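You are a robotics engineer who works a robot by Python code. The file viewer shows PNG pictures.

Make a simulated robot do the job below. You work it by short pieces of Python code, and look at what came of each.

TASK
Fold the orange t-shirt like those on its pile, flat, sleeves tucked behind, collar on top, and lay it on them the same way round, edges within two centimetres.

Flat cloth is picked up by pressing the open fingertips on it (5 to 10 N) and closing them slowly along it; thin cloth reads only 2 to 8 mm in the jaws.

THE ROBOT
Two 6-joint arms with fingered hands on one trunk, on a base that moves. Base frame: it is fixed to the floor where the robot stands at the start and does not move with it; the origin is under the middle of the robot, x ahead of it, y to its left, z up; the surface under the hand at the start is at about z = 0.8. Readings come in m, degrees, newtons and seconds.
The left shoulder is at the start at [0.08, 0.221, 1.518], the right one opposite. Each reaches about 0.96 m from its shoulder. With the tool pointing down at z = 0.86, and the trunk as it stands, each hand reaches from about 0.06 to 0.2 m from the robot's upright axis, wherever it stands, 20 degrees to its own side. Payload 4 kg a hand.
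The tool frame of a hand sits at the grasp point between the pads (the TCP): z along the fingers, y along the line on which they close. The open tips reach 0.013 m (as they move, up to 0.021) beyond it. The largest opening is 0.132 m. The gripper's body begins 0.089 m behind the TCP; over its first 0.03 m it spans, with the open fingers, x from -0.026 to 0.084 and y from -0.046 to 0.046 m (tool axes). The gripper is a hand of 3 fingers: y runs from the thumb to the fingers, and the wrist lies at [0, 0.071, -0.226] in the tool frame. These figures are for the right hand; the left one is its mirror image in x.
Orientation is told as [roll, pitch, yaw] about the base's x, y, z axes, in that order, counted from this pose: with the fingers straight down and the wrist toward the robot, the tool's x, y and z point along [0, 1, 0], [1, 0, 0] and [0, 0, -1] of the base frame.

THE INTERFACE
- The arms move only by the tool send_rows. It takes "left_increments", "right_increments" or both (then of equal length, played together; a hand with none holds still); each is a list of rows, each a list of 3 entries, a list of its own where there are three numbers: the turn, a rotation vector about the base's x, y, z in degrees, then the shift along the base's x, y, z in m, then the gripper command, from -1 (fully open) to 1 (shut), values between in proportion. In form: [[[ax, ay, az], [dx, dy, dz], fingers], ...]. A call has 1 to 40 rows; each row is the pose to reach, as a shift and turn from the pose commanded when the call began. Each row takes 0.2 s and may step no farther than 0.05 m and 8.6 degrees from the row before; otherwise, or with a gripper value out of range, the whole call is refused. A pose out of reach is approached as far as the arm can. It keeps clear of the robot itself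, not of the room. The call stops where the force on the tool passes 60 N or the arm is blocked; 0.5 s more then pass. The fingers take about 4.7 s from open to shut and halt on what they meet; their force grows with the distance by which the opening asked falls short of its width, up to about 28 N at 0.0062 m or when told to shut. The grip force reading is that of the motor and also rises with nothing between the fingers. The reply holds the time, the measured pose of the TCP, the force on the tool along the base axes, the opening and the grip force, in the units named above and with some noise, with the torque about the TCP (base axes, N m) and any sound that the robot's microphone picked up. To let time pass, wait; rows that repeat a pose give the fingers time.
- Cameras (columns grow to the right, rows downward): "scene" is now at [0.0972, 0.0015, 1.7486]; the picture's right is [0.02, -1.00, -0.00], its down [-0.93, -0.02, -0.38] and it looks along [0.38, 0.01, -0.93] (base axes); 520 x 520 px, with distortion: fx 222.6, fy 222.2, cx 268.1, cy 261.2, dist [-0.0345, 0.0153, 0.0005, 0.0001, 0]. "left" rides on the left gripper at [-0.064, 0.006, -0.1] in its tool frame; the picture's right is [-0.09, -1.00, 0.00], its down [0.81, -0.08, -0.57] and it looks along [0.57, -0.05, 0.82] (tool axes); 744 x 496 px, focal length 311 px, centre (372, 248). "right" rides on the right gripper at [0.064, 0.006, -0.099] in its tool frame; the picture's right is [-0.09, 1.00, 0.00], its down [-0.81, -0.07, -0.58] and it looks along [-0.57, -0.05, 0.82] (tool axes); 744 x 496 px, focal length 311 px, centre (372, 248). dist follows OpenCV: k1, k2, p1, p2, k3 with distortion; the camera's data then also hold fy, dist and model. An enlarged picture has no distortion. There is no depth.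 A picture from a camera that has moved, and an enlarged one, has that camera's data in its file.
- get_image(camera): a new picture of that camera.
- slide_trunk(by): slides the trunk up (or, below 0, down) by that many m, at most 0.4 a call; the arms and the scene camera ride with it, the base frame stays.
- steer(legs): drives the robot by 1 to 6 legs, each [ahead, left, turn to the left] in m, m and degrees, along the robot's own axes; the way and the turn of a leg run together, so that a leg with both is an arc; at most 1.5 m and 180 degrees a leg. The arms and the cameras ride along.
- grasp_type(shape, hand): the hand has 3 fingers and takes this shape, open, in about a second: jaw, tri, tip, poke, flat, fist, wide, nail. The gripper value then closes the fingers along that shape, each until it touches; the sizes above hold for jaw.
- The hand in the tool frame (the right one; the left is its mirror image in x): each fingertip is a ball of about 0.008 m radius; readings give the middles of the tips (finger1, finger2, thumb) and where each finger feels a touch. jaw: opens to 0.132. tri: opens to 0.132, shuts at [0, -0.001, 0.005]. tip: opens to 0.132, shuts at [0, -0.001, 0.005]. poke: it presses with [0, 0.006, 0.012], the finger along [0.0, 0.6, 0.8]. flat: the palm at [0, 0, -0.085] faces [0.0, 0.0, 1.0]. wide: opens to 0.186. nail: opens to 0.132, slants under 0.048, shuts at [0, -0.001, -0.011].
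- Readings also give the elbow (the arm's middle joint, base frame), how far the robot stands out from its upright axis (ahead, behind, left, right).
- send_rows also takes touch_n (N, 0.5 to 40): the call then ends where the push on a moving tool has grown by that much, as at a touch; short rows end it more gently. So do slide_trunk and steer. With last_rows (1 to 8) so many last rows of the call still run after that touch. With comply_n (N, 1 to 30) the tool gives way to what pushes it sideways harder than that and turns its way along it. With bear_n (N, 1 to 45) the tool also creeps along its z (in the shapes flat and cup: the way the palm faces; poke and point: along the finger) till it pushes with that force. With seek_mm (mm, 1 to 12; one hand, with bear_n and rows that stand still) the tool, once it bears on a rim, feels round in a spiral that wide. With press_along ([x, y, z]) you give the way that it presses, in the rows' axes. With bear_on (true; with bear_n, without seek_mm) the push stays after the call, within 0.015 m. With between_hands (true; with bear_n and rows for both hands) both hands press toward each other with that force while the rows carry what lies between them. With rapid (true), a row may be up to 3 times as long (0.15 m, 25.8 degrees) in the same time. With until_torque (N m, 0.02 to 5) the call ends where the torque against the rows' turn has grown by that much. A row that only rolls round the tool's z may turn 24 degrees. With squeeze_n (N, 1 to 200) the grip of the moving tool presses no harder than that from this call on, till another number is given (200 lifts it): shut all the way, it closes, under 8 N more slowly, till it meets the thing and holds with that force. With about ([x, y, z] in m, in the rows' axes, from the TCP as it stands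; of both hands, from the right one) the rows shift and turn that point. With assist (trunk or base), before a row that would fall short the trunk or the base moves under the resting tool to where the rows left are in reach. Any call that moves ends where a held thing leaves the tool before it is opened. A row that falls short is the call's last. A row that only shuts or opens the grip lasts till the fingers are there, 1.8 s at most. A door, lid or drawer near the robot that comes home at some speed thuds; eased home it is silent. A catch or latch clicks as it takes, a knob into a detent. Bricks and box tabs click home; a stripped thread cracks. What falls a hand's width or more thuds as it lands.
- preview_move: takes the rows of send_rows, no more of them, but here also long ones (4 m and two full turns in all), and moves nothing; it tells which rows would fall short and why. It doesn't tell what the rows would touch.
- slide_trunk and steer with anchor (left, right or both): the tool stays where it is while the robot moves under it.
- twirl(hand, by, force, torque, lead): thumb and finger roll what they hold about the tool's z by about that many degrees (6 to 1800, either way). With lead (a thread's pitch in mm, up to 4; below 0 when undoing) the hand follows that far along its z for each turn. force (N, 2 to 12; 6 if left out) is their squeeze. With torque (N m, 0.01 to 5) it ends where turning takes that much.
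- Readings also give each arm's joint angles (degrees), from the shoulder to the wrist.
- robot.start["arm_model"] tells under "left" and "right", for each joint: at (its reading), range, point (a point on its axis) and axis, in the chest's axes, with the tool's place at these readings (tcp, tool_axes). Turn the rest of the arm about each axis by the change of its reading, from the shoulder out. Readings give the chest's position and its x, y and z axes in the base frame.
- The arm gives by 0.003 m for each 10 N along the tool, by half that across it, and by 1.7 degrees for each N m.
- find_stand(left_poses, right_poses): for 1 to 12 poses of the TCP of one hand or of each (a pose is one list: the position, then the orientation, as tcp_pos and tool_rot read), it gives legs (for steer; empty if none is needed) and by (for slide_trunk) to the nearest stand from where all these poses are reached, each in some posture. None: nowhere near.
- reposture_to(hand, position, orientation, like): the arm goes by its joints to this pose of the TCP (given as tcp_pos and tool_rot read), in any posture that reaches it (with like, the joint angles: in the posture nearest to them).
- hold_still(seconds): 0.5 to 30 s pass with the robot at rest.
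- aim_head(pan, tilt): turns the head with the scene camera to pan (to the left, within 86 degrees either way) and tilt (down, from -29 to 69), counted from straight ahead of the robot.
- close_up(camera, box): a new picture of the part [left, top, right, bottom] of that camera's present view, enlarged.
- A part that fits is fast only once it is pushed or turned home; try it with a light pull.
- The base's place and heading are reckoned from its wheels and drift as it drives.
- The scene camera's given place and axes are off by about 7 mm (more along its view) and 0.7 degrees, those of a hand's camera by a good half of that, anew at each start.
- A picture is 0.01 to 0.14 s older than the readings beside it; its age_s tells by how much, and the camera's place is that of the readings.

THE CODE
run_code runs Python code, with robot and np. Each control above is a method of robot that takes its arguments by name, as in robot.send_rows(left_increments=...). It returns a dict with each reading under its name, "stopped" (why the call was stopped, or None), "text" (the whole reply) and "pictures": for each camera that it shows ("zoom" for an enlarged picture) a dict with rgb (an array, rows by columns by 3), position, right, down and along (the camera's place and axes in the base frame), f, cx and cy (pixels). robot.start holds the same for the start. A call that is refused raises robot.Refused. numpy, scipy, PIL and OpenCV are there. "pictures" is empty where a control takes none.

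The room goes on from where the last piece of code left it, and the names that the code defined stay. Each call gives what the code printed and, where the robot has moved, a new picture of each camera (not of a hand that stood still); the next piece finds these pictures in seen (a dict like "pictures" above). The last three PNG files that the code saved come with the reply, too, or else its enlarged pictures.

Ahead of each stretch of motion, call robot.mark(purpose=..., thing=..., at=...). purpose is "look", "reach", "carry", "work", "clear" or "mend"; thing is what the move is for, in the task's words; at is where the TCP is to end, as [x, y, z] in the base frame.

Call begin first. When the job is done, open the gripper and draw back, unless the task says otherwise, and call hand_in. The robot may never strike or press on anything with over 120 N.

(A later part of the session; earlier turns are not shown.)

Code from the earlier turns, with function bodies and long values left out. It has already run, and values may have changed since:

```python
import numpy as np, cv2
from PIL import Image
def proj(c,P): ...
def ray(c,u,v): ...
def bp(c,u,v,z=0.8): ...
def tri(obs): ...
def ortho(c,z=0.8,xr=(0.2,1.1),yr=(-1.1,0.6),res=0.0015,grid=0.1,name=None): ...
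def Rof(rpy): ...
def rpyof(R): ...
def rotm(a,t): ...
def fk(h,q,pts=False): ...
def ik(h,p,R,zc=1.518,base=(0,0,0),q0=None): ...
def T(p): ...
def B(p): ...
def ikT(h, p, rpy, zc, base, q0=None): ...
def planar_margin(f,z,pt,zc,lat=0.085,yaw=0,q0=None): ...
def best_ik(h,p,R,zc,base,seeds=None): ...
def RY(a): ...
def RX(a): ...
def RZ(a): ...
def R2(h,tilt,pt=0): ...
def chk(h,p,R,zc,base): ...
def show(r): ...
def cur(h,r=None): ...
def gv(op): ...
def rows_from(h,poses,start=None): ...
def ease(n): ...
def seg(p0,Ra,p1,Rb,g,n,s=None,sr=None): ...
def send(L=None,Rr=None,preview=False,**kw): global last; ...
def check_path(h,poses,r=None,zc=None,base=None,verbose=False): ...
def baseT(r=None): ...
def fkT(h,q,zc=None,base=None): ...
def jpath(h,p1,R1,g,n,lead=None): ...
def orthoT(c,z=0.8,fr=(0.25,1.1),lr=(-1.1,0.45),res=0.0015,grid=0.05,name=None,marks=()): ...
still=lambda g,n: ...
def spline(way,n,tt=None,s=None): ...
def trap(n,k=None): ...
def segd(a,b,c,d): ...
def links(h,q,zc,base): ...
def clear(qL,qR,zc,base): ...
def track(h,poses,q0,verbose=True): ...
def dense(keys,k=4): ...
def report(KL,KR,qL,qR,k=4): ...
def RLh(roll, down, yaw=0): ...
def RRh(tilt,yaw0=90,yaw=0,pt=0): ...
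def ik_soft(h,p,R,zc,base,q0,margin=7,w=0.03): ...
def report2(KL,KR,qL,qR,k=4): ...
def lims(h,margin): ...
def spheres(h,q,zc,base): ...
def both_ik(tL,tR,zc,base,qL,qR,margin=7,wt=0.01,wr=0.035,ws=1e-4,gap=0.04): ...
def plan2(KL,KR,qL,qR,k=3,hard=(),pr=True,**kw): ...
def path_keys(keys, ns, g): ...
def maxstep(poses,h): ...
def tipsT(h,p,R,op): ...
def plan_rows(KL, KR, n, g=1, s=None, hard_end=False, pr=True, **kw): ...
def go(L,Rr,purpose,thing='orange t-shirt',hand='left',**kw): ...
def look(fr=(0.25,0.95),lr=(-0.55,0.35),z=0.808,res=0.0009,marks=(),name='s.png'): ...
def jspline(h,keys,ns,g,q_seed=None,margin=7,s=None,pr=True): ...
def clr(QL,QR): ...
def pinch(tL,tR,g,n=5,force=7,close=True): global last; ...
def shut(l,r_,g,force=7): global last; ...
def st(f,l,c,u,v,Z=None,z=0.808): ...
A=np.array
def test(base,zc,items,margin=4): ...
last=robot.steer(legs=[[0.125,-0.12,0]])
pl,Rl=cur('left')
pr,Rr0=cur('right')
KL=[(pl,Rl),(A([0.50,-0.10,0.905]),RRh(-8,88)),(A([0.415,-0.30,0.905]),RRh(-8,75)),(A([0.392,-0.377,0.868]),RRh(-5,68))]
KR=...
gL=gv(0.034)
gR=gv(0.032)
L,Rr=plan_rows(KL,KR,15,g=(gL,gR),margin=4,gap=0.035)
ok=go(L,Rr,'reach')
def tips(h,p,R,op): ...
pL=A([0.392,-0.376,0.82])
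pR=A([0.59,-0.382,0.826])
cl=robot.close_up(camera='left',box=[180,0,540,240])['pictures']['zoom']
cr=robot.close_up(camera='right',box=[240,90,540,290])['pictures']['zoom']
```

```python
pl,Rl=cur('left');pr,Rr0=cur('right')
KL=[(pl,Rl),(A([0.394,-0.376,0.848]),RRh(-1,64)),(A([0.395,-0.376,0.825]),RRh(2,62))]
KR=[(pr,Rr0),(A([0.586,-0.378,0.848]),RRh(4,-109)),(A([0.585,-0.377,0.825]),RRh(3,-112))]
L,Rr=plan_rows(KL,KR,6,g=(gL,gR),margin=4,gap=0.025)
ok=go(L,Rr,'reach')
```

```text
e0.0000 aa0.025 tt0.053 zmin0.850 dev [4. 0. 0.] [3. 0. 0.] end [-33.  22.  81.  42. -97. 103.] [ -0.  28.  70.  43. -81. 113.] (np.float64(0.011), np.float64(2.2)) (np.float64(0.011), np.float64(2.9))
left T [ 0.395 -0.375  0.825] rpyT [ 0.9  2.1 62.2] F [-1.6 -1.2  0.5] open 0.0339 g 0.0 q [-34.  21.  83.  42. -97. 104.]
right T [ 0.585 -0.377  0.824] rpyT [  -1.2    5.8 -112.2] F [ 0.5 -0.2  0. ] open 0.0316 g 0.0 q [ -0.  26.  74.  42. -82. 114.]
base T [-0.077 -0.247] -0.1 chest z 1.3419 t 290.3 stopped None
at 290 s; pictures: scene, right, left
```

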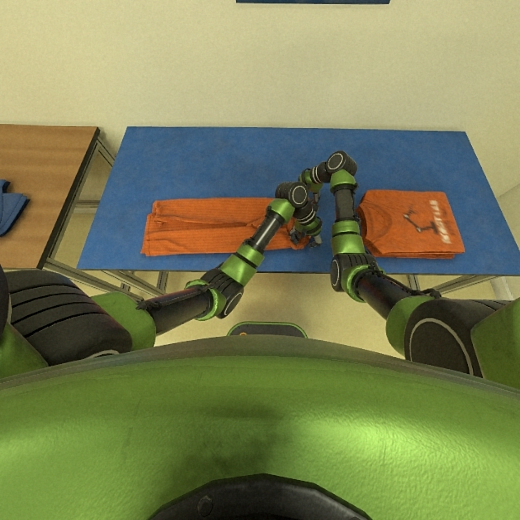

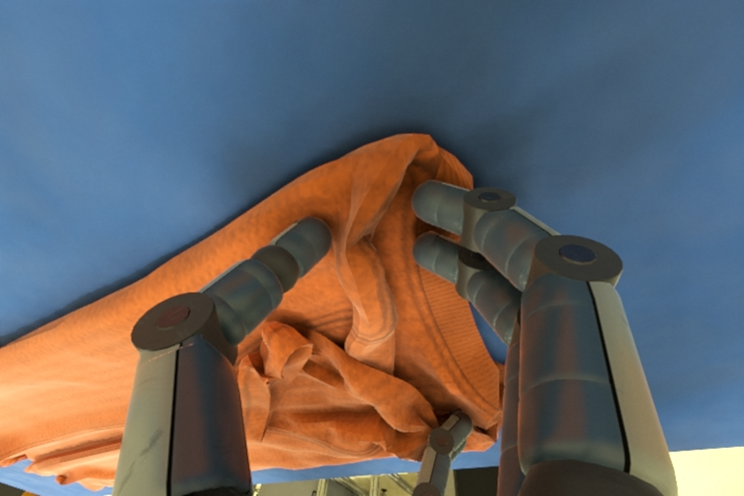

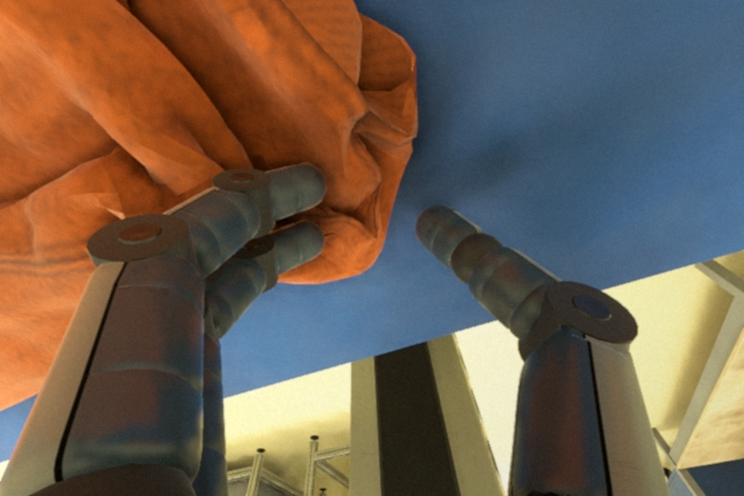

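```python
robot.mark(purpose='reach',thing='orange t-shirt',at=B([0.395,-0.375,0.818]).tolist())
last=robot.send_rows(left_increments=still(gL,4),bear_n=4);show(last)
robot.mark(purpose='work',thing='orange t-shirt',at=last['left_tcp_pos'])
xl=still(list(np.linspace(gL,1,7)[1:])+[1],0)
xr=[[[0,0,0],[0,0,-0.002],float(x)] for x in list(np.linspace(gR,1,7)[1:])+[1]]
last=robot.send_rows(left_increments=xl,right_increments=xr);show(last);print(last['left_fingertips'],last['right_fingertips'])
```

```text
left T [ 0.395 -0.375  0.822] rpyT [ 0.9  2.1 62.3] F [-1.7 -1.7  2.8] open 0.0339 g 0.1 q [-34.  20.  83.  42. -97. 104.]
right T [ 0.585 -0.377  0.824] rpyT [  -1.2    5.8 -112.2] F [ 0.5 -0.2  0.2] open 0.0316 g 0.0 q [ -0.  26.  74.  42. -82. 114.]
base T [-0.077 -0.247] -0.1 chest z 1.3419 t 291.7 stopped None
left T [ 0.395 -0.375  0.821] rpyT [ 0.9  2.1 62.3] F [-1.5 -1.6  0.7] open 0.0035 g 27.4 q [-34.  20.  83.  42. -97. 104.]
right T [ 0.585 -0.377  0.823] rpyT [  -1.2    5.8 -112.2] F [0.3 0.6 0.2] open 0.007 g 28.2 q [ -0.  26.  74.  42. -82. 114.]
base T [-0.077 -0.247] -0.1 chest z 1.3419 t 294.4 stopped None
[[-0.0114, 0.002, 0.0016], [0.0123, 0.0021, 0.0006], [0.0, 0.0004, -0.0017]] [[0.0116, 0.0065, 0.0029], [-0.0121, 0.0052, 0.003], [0.0001, -0.0058, 0.0016]]
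at 295 s; pictures: scene, right, left
```

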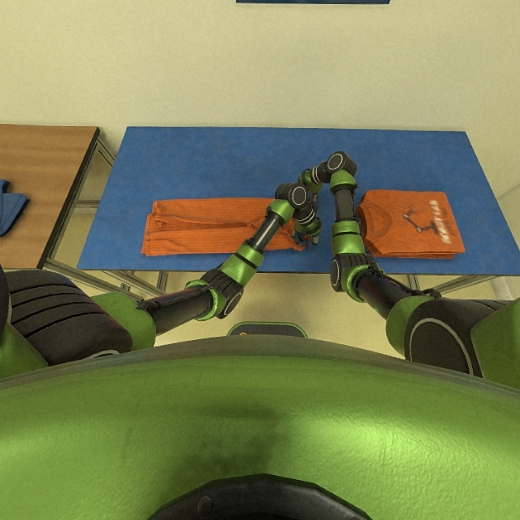

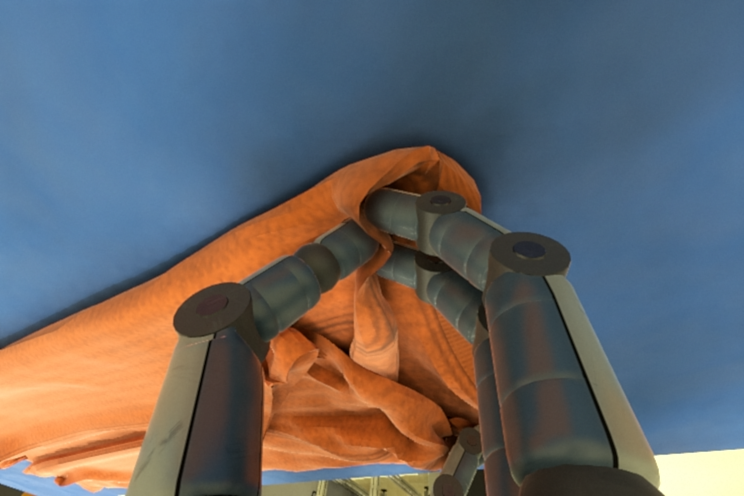

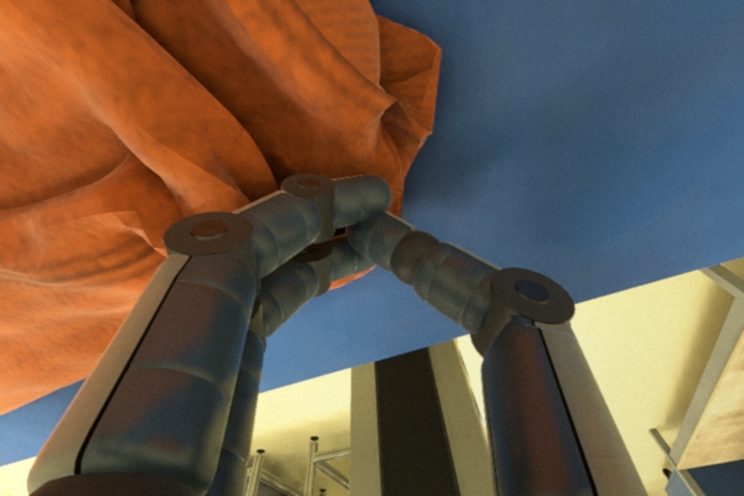

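```python
cl=robot.close_up(camera='left',box=[270,130,480,300])['pictures']['zoom']
im=cl['rgb'].astype(float);Image.fromarray(np.clip(255*(im/255)**0.6,0,255).astype(np.uint8)).save('a.png')
cr=robot.close_up(camera='right',box=[390,385,540,495])['pictures']['zoom']
im=cr['rgb'].astype(float);Image.fromarray(np.clip(255*(im/255)**0.6,0,255).astype(np.uint8)).save('b.png')
print(last['text'][:3000])
```

```text
t: 294.4
left_tcp_pos: [0.4571, -0.2967, 0.821]
left_tool_rot: [0.9, 2.1, 72.8]
left_contact_force: [-1.2, -1.8, 0.7]
left_mean force: [-1.03, -1.7, 0.99]
left_torque: [0.31, -0.19, 0.01]
left_opening: 0.0035
left_gripper_force: 27.4
left_shape: jaw
left_fingertips: [[-0.0114, 0.002, 0.0016], [0.0123, 0.0021, 0.0006], [0.0, 0.0004, -0.0017]]
left_joint angles: [-33.5, 20.4, 0.0, 82.8, 42.3, -96.6, 103.6]
left_elbow: [0.166, -0.089, 1.004]
right_tcp_pos: [0.6437, -0.2642, 0.8229]
right_tool_rot: [-1.2, 5.8, -101.7]
right_contact_force: [0.2, 0.6, 0.2]
right_mean force: [0.08, 0.53, 0.08]
right_torque: [-0.1, 0.03, 0.02]
right_opening: 0.007
right_gripper_force: 28.2
right_shape: jaw
right_fingertips: [[0.0116, 0.0065, 0.0029], [-0.0121, 0.0052, 0.003], [0.0001, -0.0058, 0.0016]]
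right_joint angles: [-0.3, 26.1, 0.0, 73.6, 42.4, -81.9, 113.5]
right_elbow: [0.289, -0.421, 1.022]
left joints allow a turn about the tool's z of: [30.0, -70.0]
right joints allow a turn about the tool's z of: [50.0, -70.0]
trunk travel left (down, up): [-0.595, 0.245]
robot x, y, heading: [-0.0305, -0.2569, 10.4]
stands out: [0.74, 0.29, 0.32, 0.29]
chest position: [-0.0214, -0.2558, 1.3419]
chest axes: [[0.9832, 0.1826, -0.0028], [-0.1826, 0.9832, 0.0007], [0.0029, -0.0001, 1.0]]
head pan, tilt: [1.4, 67.7]
at 295 s; pictures: a.png, b.png
```

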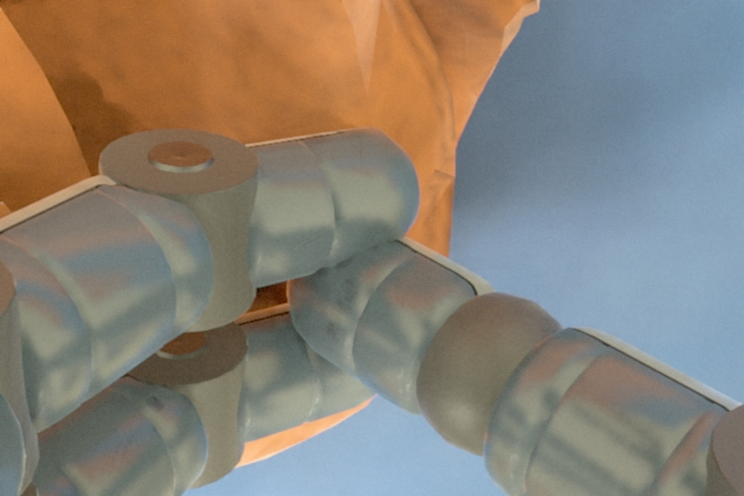

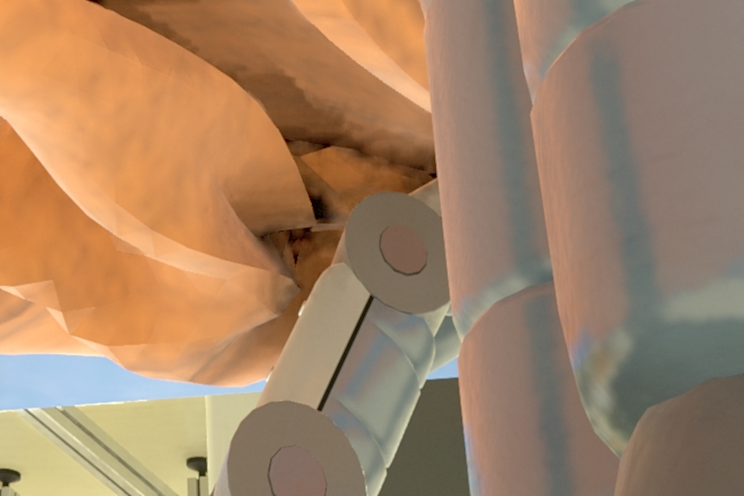

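```python
pl,Rl=cur('left')
gL=gv(0.042)
L=[(pl+A([0,0,dz]),Rl,gg) for dz,gg in ((0.006,1),(0.014,gv(0.012)),(0.022,gv(0.022)),(0.028,gv(0.032)),(0.03,gL),(0.03,gL))]
ok=go(L,None,'mend')
cl=robot.close_up(camera='left',box=[150,0,540,300])['pictures']['zoom']
im=orthoT(cl,0.818,(0.34,0.48),(-0.45,-0.29),0.0002,grid=0.02).astype(float)
Image.fromarray(np.clip(255*(im/255)**0.7,0,255).astype(np.uint8)).save('a.png')
```

```text
left T [ 0.395 -0.376  0.851] rpyT [ 0.9  2.1 62.3] F [-1.4 -1.3 -0.1] open 0.0417 g 0.1 q [ -34.   21.   87.   43. -100.  107.]
right T [ 0.585 -0.377  0.823] rpyT [  -1.2    5.8 -112.2] F [0.3 0.6 0.1] open 0.007 g 28.0 q [ -0.  26.  74.  42. -82. 114.]
base T [-0.077 -0.247] -0.1 chest z 1.3419 t 296.0 stopped None
at 296 s; pictures: scene, left, a.png
```

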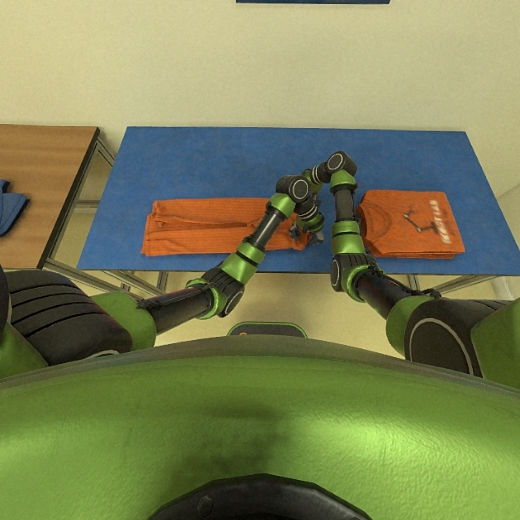

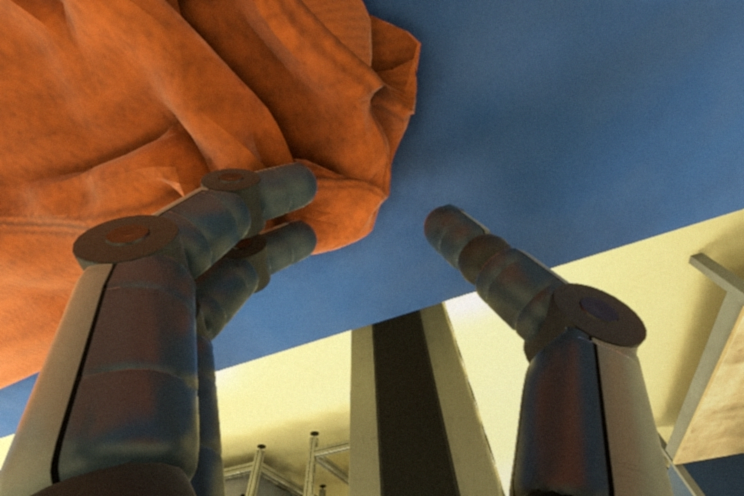

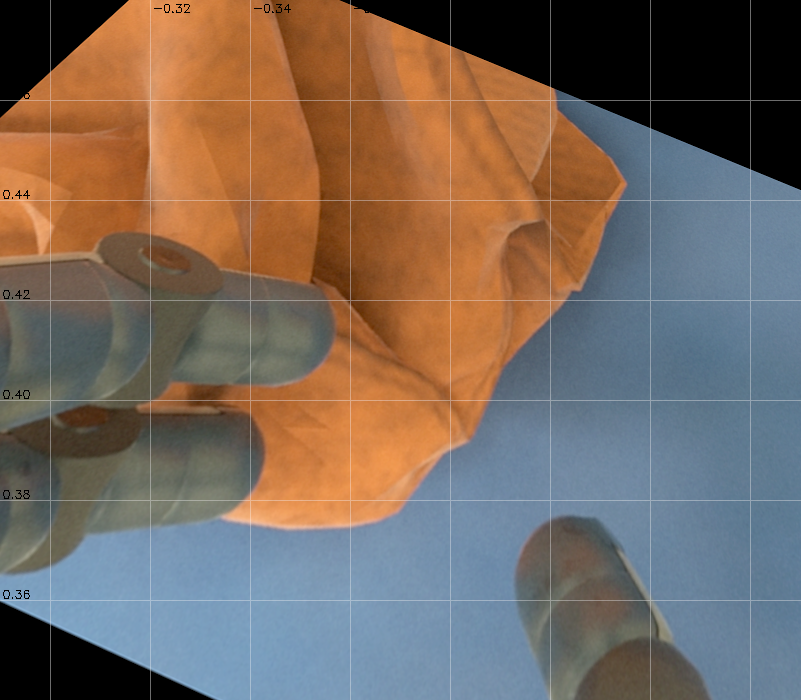

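```python
pl,Rl=cur('left');pr,Rr0=cur('right')
RLp=Rof([0,0,54])@RX(-13)
pL=A([0.397,-0.369,0.826])
print([t.round(3) for t in tipsT('left',pL,RLp,0.042)])
RRp=RRh(18,-112)
print([t.round(3) for t in tipsT('right',pr,RRp,0.0)])
KL=[(pl,Rl),(A([0.397,-0.370,0.840]),Rof([0,0,56])@RX(-10)),(pL,RLp)]
KR=[(pr,Rr0),(pr+A([0,0,0.002]),RRh(14,-112)),(pr+A([0,0,0.004]),RRp)]
L,Rr=plan_rows(KL,KR,5,g=(gL,1),margin=4,gap=0.012,hard_end=True)
print(send(L,Rr,preview=True))
```

```text
[array([ 0.405, -0.338,  0.828]), array([ 0.424, -0.352,  0.828]), array([ 0.38 , -0.392,  0.815])]
[array([ 0.593, -0.387,  0.814]), array([ 0.571, -0.378,  0.817]), array([ 0.588, -0.368,  0.822])]
e0.0000 aa0.016 tt0.044 zmin0.847 dev [1. 0. 0.] [1. 0. 0.] end [ -39.   23.   82.   28. -102.   99.] [  4.  29.  65.  56. -82. 109.] (np.float64(0.01), np.float64(5.5)) (np.float64(0.001), np.float64(3.9))
every row is in reach
left fingertips at the last pose, as now bent (base frame): [[0.481, -0.269, 0.828], [0.46, -0.259, 0.827], [0.446, -0.316, 0.815]]
right fingertips at the last pose, as now bent (base frame): [[0.654, -0.271, 0.821], [0.631, -0.265, 0.824], [0.645, -0.258, 0.828]]
at 296 s; pictures: scene
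```

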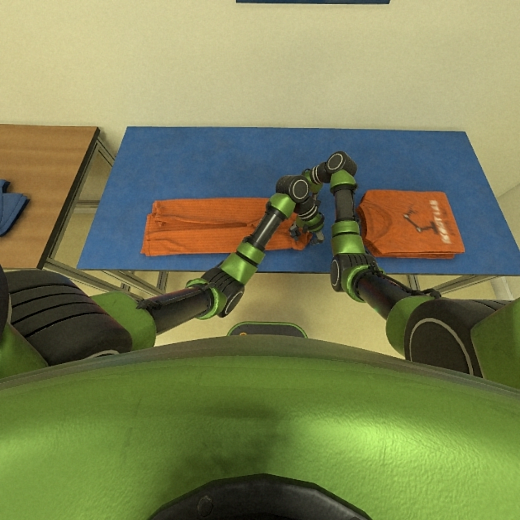

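```python
ok=go(L,Rr,'mend')
if ok:
    robot.mark(purpose='mend',thing='orange t-shirt',at=B([0.397,-0.369,0.819]).tolist())
    last=robot.send_rows(left_increments=still(gL,5),bear_n=7);show(last)
    print({k:v for k,v in last.items() if 'touch' in k},last['left_fingertips'],last['left_torque'])
    p,R=cur('left');print([(p+R@A(t)).round(4) for t in last['left_fingertips']])
```

```text
left T [ 0.397 -0.369  0.826] rpyT [  0.1 -13.   53.7] F [-1.4 -0.6  0. ] open 0.0421 g 0.0 q [ -40.   22.   84.   28. -102.  100.]
right T [ 0.585 -0.377  0.827] rpyT [  -7.2   16.8 -113.3] F [-0.1 -0.9 -1.2] open 0.007 g 28.1 q [  4.  27.  69.  56. -83. 110.]
base T [-0.077 -0.247] -0.1 chest z 1.3419 t 298.2 stopped None
left T [ 0.398 -0.368  0.821] rpyT [ -0.1 -12.7  53.7] F [-2.6 -1.2  6.6] open 0.0421 g 0.1 q [ -39.   22.   83.   28. -102.   99.]
right T [ 0.584 -0.377  0.827] rpyT [  -7.2   16.8 -113.3] F [ 0.2 -0.9 -1.3] open 0.007 g 27.9 q [  4.  27.  69.  56. -83. 110.]
base T [-0.077 -0.247] -0.1 chest z 1.3421 t 299.4 stopped None
{'left_touch': [None, None, [0.0002, -0.0308, 0.0138]]} [[-0.0109, 0.0291, 0.0048], [0.0118, 0.0295, 0.0054], [0.0007, -0.029, 0.0041]] [0.01, -0.06, -0.03]
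[array([ 0.424, -0.351,  0.822]), array([ 0.406, -0.337,  0.822]), array([ 0.381, -0.39 ,  0.81 ])]
at 299 s; pictures: scene, right, left
```

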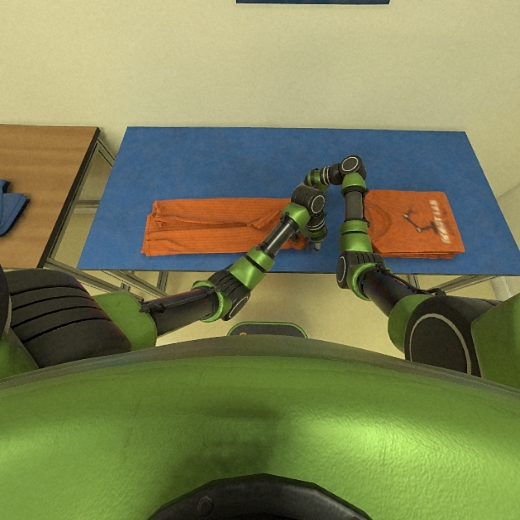

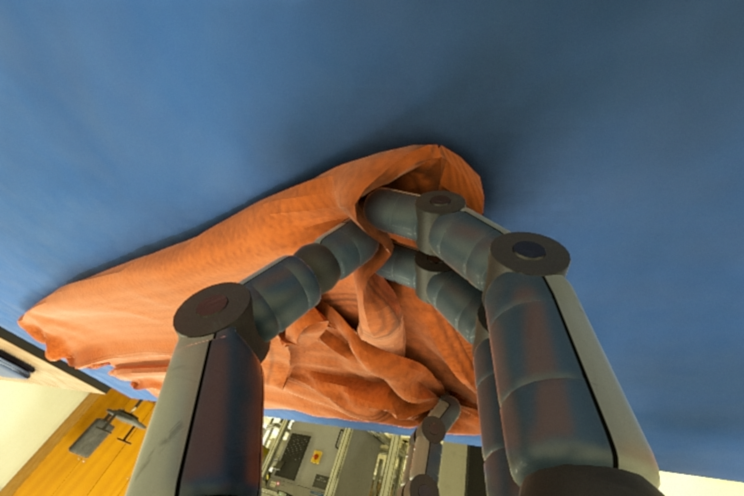

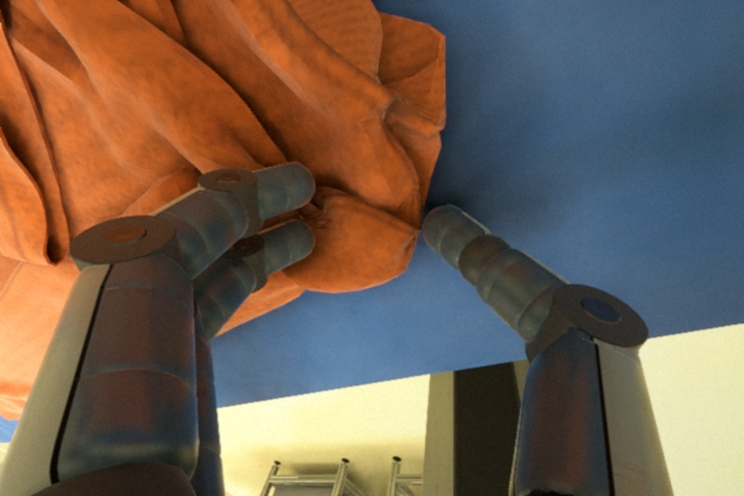

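```python
robot.mark(purpose='mend',thing='orange t-shirt',at=last['left_tcp_pos'])
gs=list(np.linspace(gL,1,8)[1:])+[1]
xl=[[[0,0,0],[0,0,-0.004*min(1,(i+1)/7)],float(x)] for i,x in enumerate(gs)]
last=robot.send_rows(left_increments=xl,bear_n=7);show(last);print(last['left_fingertips'],last.get('left_touch'))
```

```text
left T [ 0.399 -0.366  0.814] rpyT [  0.  -13.2  53.7] F [-0.8  0.5  7.2] open 0.0113 g 27.5 q [ -39.   22.   82.   27. -101.   99.]
right T [ 0.584 -0.376  0.827] rpyT [  -7.2   16.8 -113.3] F [-0.  -0.1 -0.8] open 0.007 g 28.0 q [  4.  27.  69.  56. -83. 110.]
base T [-0.077 -0.247] -0.1 chest z 1.3419 t 303.9 stopped None
[[-0.013, 0.0109, 0.0032], [0.0116, 0.0109, 0.0035], [-0.0001, -0.007, 0.0006]] None
at 304 s; pictures: scene, left
```

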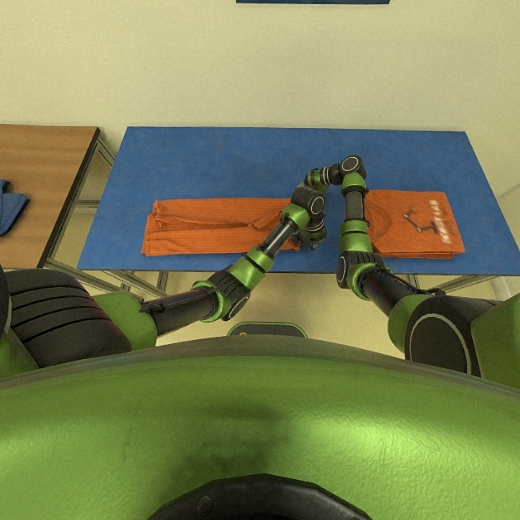

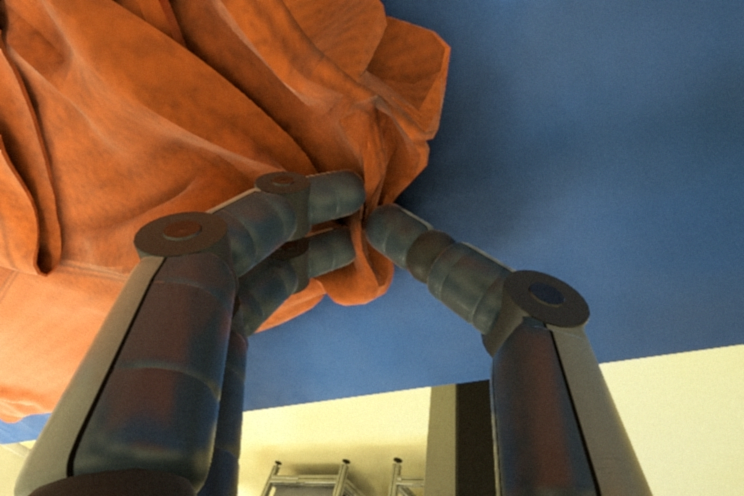

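```python
pl,Rl=cur('left');pr,Rr0=cur('right')
KL=[(pl,Rl),(A([0.395,-0.375,0.845]),RRh(0,58)),(A([0.380,-0.43,0.885]),RRh(-8,68))]
KR=[(pr,Rr0),(A([0.596,-0.384,0.850]),RRh(16,-113)),(A([0.611,-0.437,0.885]),RRh(16,-113))]
L,Rr=plan_rows(KL,KR,8,g=1,margin=4,gap=0.025)
ok=go(L,Rr,'carry')
Z=look(fr=(0.28,0.72),lr=(-0.70,0.28),res=0.0009)
```

```text
e0.0000 aa0.031 tt0.046 zmin0.841 dev [1. 0. 0.] [0. 0. 0.] end [-37.  22.  89.  45. -92. 114.] [  9.  35.  66.  54. -89. 111.] (np.float64(0.021), np.float64(4.2)) (np.float64(0.02), np.float64(0.6))
left T [ 0.379 -0.43   0.881] rpyT [-2.9  7.8 67.7] F [-1.6 -1.4 -0.4] open 0.0109 g 28.1 q [-38.  21.  91.  45. -92. 114.]
right T [ 0.611 -0.438  0.885] rpyT [  -6.2   14.5 -113.6] F [-0.6 -0.4 -1.6] open 0.007 g 27.9 q [  9.  33.  69.  54. -90. 112.]
base T [-0.077 -0.247] -0.1 chest z 1.3419 t 306.1 stopped None
at 306 s; pictures: scene, right, left, s.png
```

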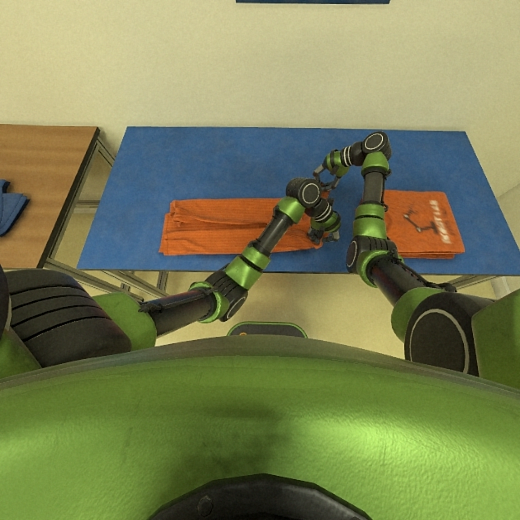

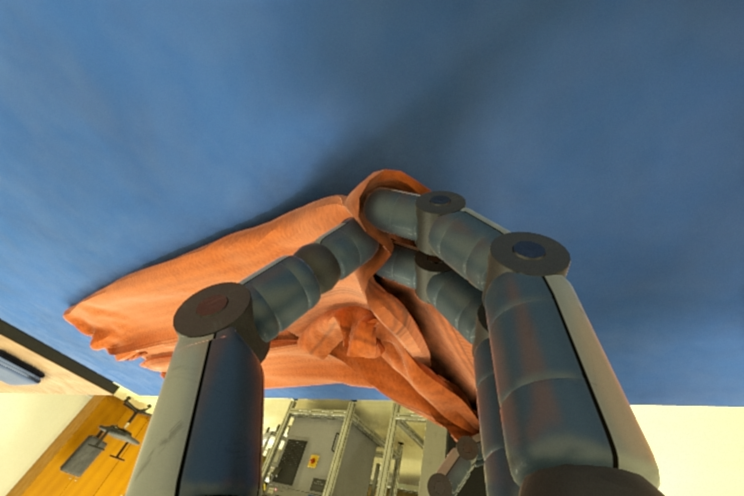

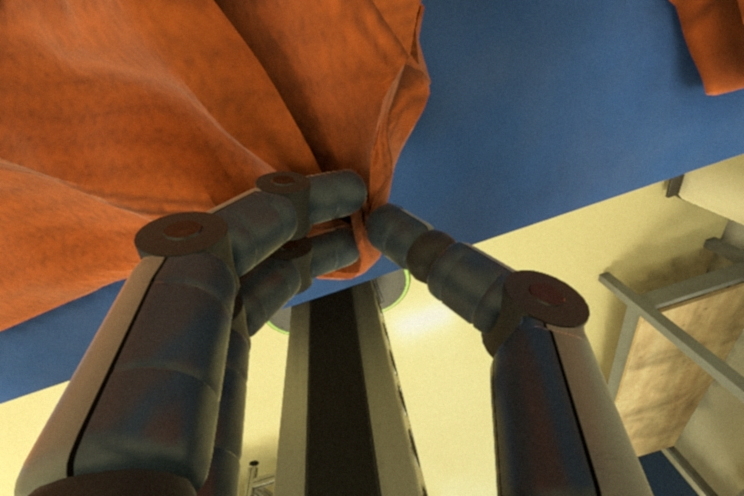

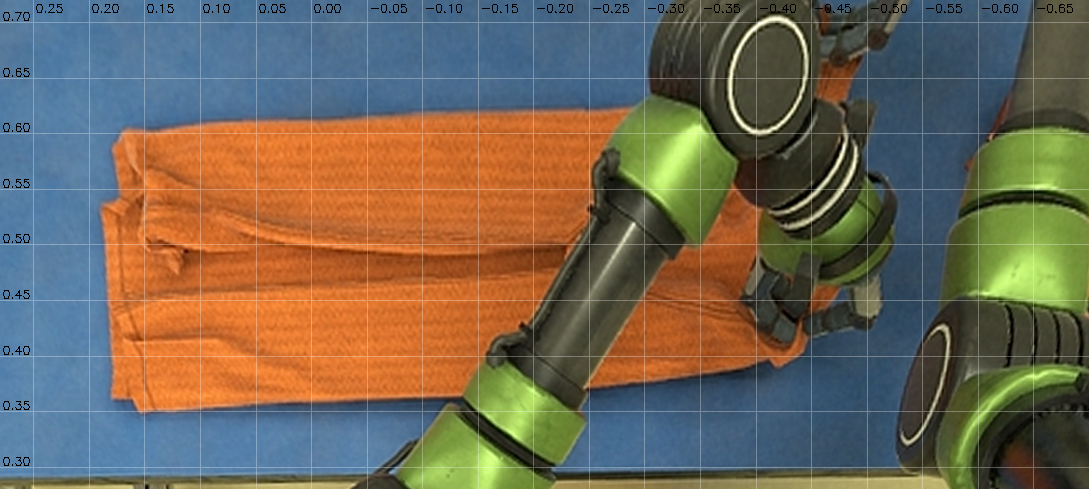

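```python
robot.mark(purpose='carry',thing='orange t-shirt',at=B([0.379,-0.80,0.935]).tolist())
last=robot.slide_trunk(by=0.052);show(last)
last=robot.steer(legs=[[0,-0.36,0]]);show(last)
Z=look(fr=(0.28,0.72),lr=(-1.05,-0.05),res=0.0009,z=0.82)
```

```text
left T [ 0.38  -0.43   0.933] rpyT [-2.9  7.8 67.7] F [-1.7 -1.7 -0.2] open 0.0109 g 27.7 q [-38.  21.  91.  45. -92. 114.]
right T [ 0.611 -0.437  0.936] rpyT [  -6.2   14.5 -113.6] F [-0.6 -0.6 -1.3] open 0.007 g 28.2 q [  9.  33.  69.  54. -90. 112.]
base T [-0.077 -0.247] -0.1 chest z 1.394 t 307.4 stopped None
left T [ 0.384 -0.791  0.933] rpyT [-2.9  7.8 68. ] F [-1.2 -1.7 -0.3] open 0.0109 g 28.5 q [-38.  21.  91.  45. -92. 114.]
right T [ 0.616 -0.798  0.937] rpyT [  -6.2   14.6 -113.4] F [-0.7 -0.4 -1.4] open 0.007 g 28.2 q [  9.  33.  69.  54. -90. 112.]
base T [-0.065 -0.611] 0.3 chest z 1.3941 t 310.5 stopped None
at 310 s; pictures: scene, right, left, s.png
```

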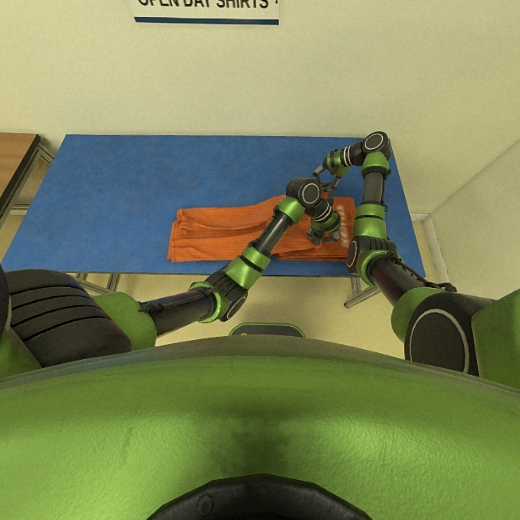

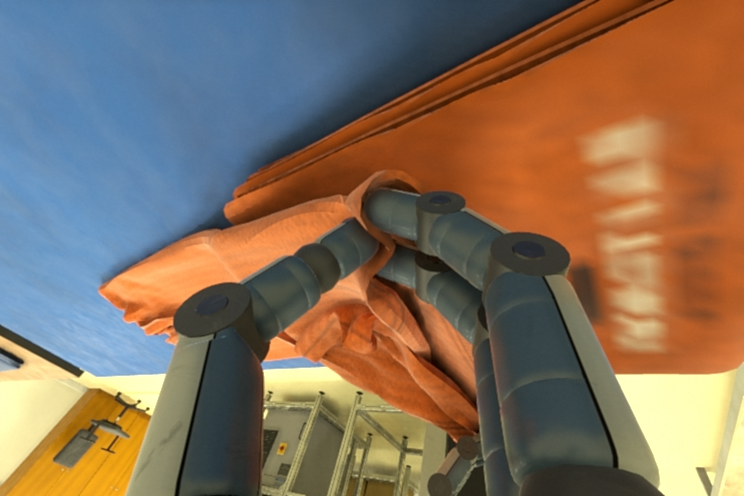

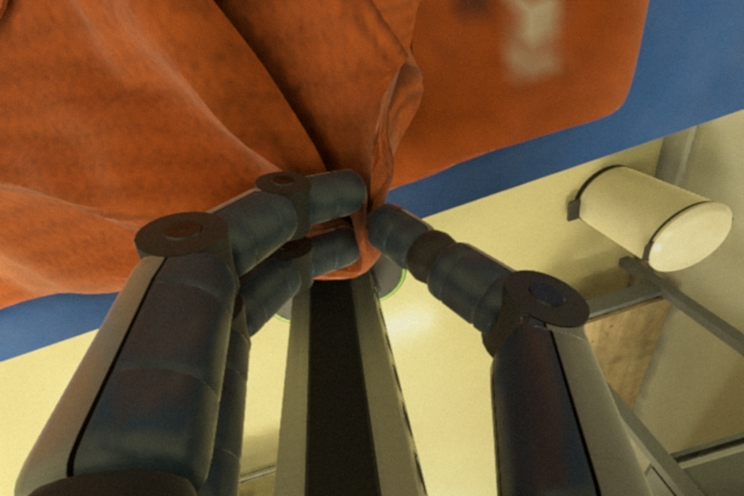

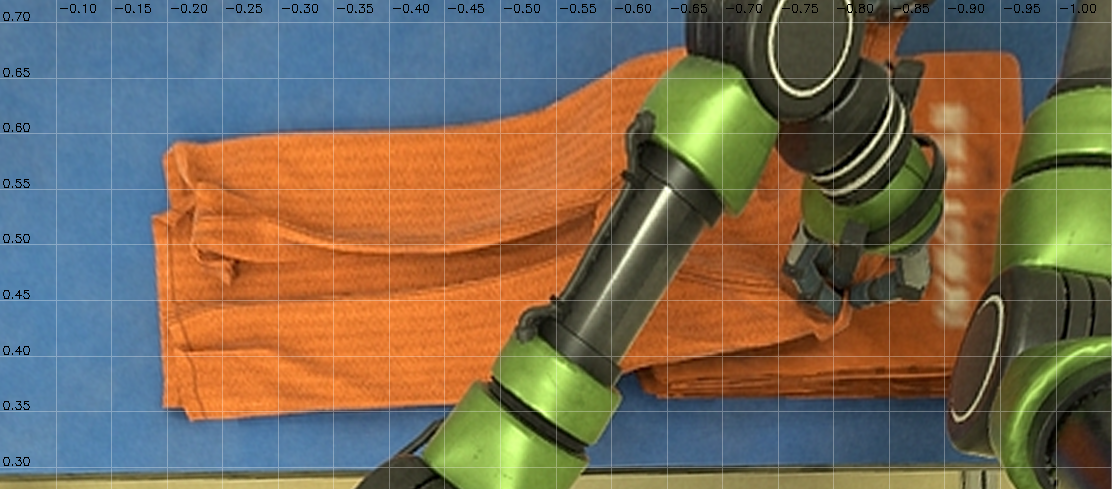

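```python
c=robot.get_image(camera='scene')['pictures']['scene']
cz=robot.close_up(camera='scene',box=[330,170,520,330])['pictures']['zoom'];Image.fromarray(cz['rgb']).save('a.png');print(cz['rgb'].shape)
for uv in ((423,218),(430,245),(443,280)): print(uv,T(bp(c,*uv,0.0)).round(3))
for uv in ((425,277),(390,138),(66,135)): print(uv,T(bp(c,*uv,0.8)).round(3))
print(T(bp(c,347,305,0.0)).round(3))
cr=robot.close_up(camera='right',box=[60,60,420,300])['pictures']['zoom'];Image.fromarray(cr['rgb']).save('b.png')
```

```text
(520, 520, 3)
(423, 218) [ 1.132 -1.919 -0.   ]
(430, 245) [ 0.87  -1.915  0.   ]
(443, 280) [ 0.57  -1.942  0.   ]
(425, 277) [ 0.313 -1.218  0.8  ]
(390, 138) [ 1.082 -1.22   0.8  ]
(66, 135) [1.063 0.505 0.8  ]
[ 0.357 -1.175  0.   ]
at 310 s; pictures: a.png, b.png
```

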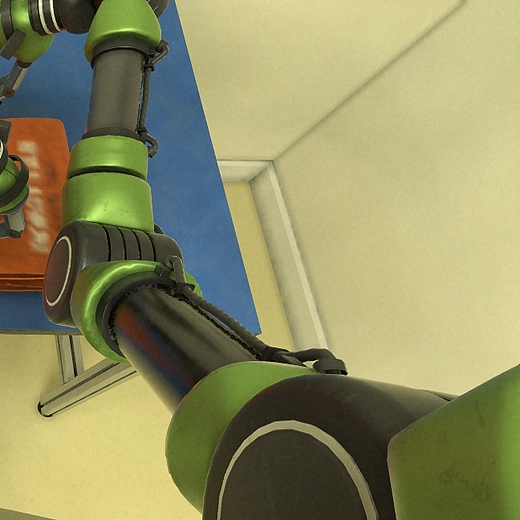

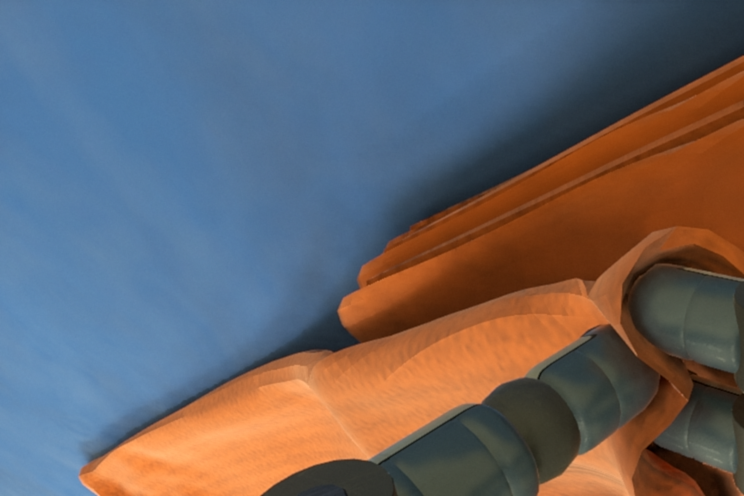

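```python
ims=[]
for c in (seen['right'],seen['left']):
    ims.append(orthoT(c,0.845,(0.30,0.70),(-1.02,-0.55),0.0009,grid=0.05))
Image.fromarray(np.hstack(ims)).save('a.png')
Zp=look(fr=(0.30,0.70),lr=(-1.02,-0.55),res=0.0005,z=0.845,name='b.png')
```

```text
at 310 s; pictures: a.png, b.png
```

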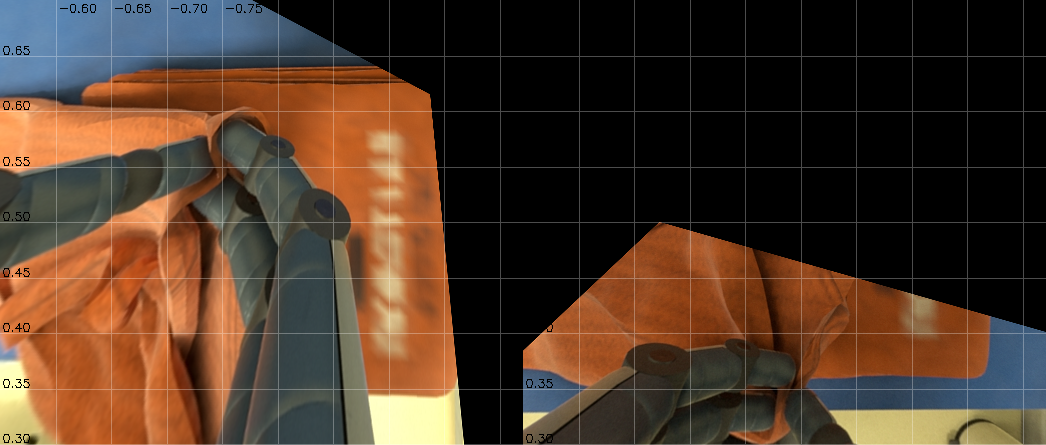

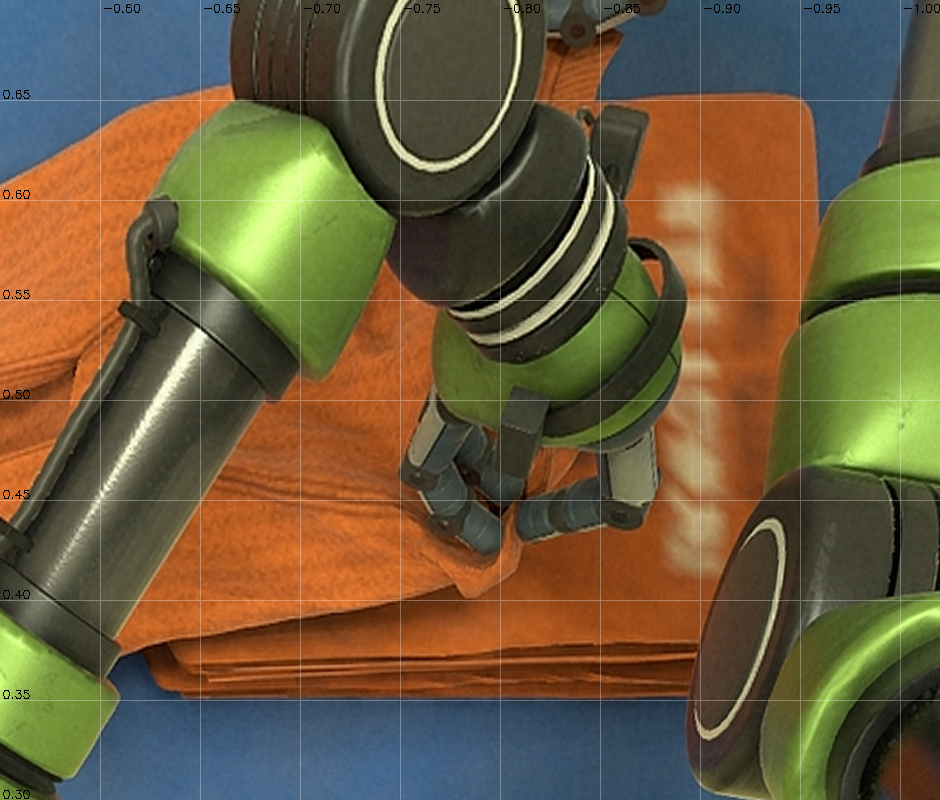

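```python
pl,Rl=cur('left');pr,Rr0=cur('right')
KL=[(pl,Rl),(A([0.385,-0.835,0.933]),RRh(-8,68)),(A([0.385,-0.878,0.933]),RRh(-9,68))]
KR=[(pr,Rr0),(A([0.617,-0.852,0.936]),RRh(17,-112)),(A([0.617,-0.902,0.935]),RRh(18,-111))]
L,Rr=plan_rows(KL,KR,6,g=1,margin=4,gap=0.03)
ok=go(L,Rr,'carry')
if ok:
    robot.mark(purpose='carry',thing='orange t-shirt',at=B([0.385,-1.08,0.935]).tolist())
    last=robot.steer(legs=[[0,-0.20,0]]);show(last)
    Z=look(fr=(0.28,0.72),lr=(-1.15,-0.35),res=0.0008,z=0.83)
```

```text
e0.0000 aa0.030 tt0.042 zmin0.956 dev [2. 0. 0.] [1. 0. 0.] end [-44.  29.  77.  45. -82. 114.] [ 20.  39.  57.  58. -96. 101.] (np.float64(0.02), np.float64(1.0)) (np.float64(0.024), np.float64(0.9))
left T [ 0.385 -0.877  0.933] rpyT [-3.6  9.9 67.8] F [-1.7 -1.2  0.3] open 0.0105 g 27.3 q [-44.  29.  78.  44. -82. 114.]
right T [ 0.617 -0.901  0.935] rpyT [  -6.8   17.  -111.9] F [-1.   0.2 -0.9] open 0.007 g 27.8 q [ 20.  39.  58.  58. -97. 102.]
base T [-0.065 -0.611] 0.3 chest z 1.3941 t 312.4 stopped None
left T [ 0.388 -1.081  0.933] rpyT [-3.6  9.8 67.9] F [-2.1 -1.5 -0.2] open 0.0105 g 28.3 q [-44.  29.  78.  44. -82. 114.]
right T [ 0.62  -1.104  0.935] rpyT [  -6.8   17.1 -111.9] F [-0.5 -0.5 -0.8] open 0.007 g 28.2 q [ 20.  39.  58.  58. -97. 102.]
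base T [-0.068 -0.811] 0.5 chest z 1.3941 t 314.7 stopped None
at 315 s; pictures: scene, right, left, s.png
```

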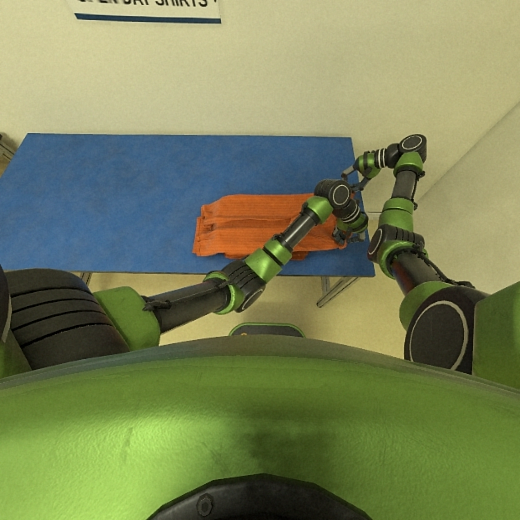

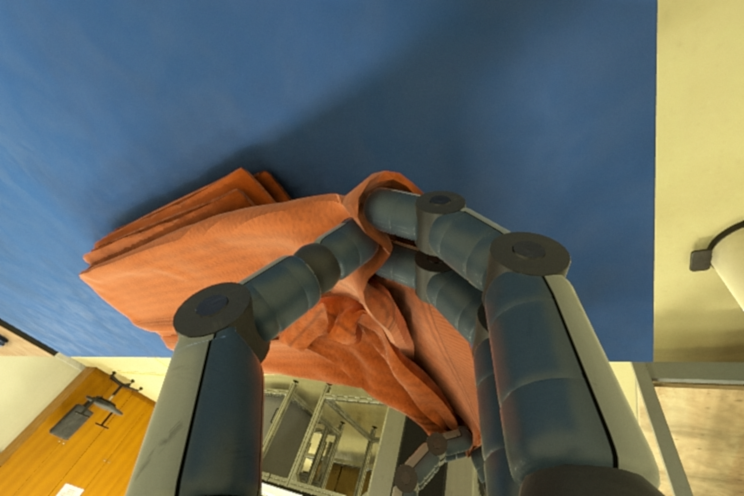

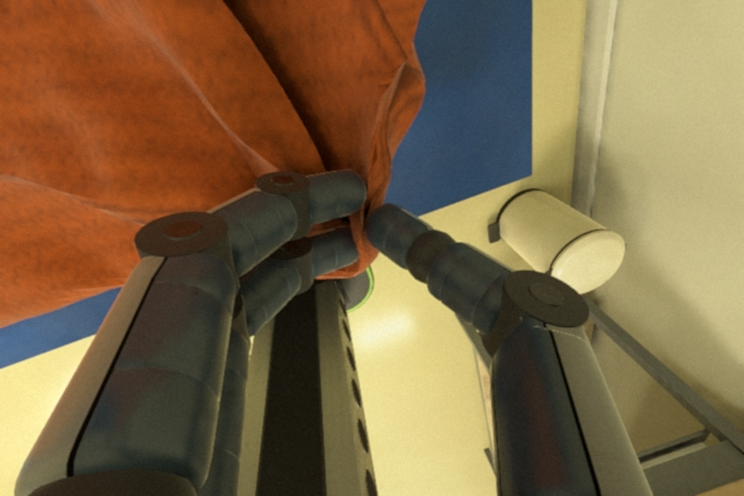

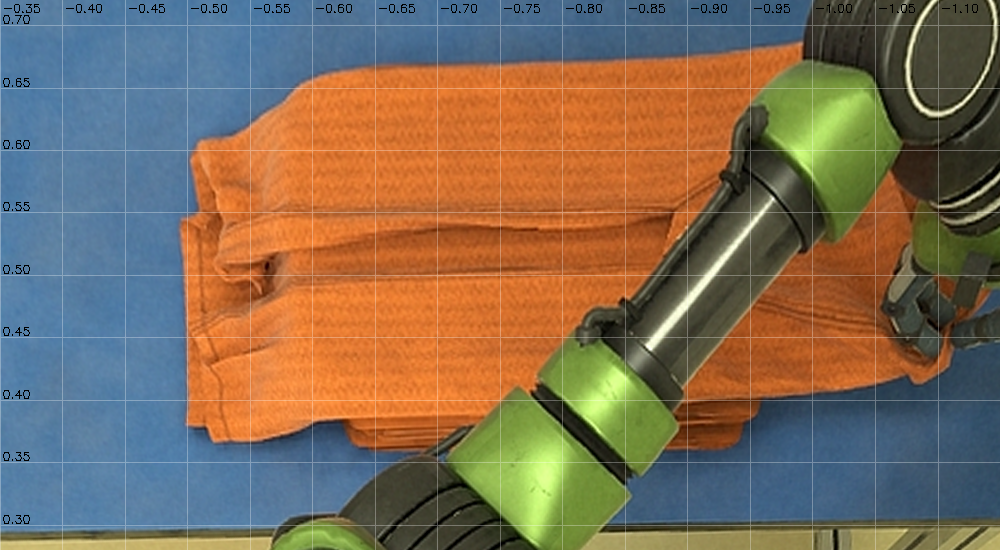

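```python
Zp=look(fr=(0.30,0.70),lr=(-1.02,-0.45),res=0.0006,z=0.86,name='a.png')
cr=robot.close_up(camera='right',box=[60,140,360,340])['pictures']['zoom'];Image.fromarray(cr['rgb']).save('b.png')
orthoT(cr,0.855,(0.45,0.70),(-1.05,-0.50),0.0007,name='c.png')
```

```text
at 315 s; pictures: a.png, b.png, c.png
```

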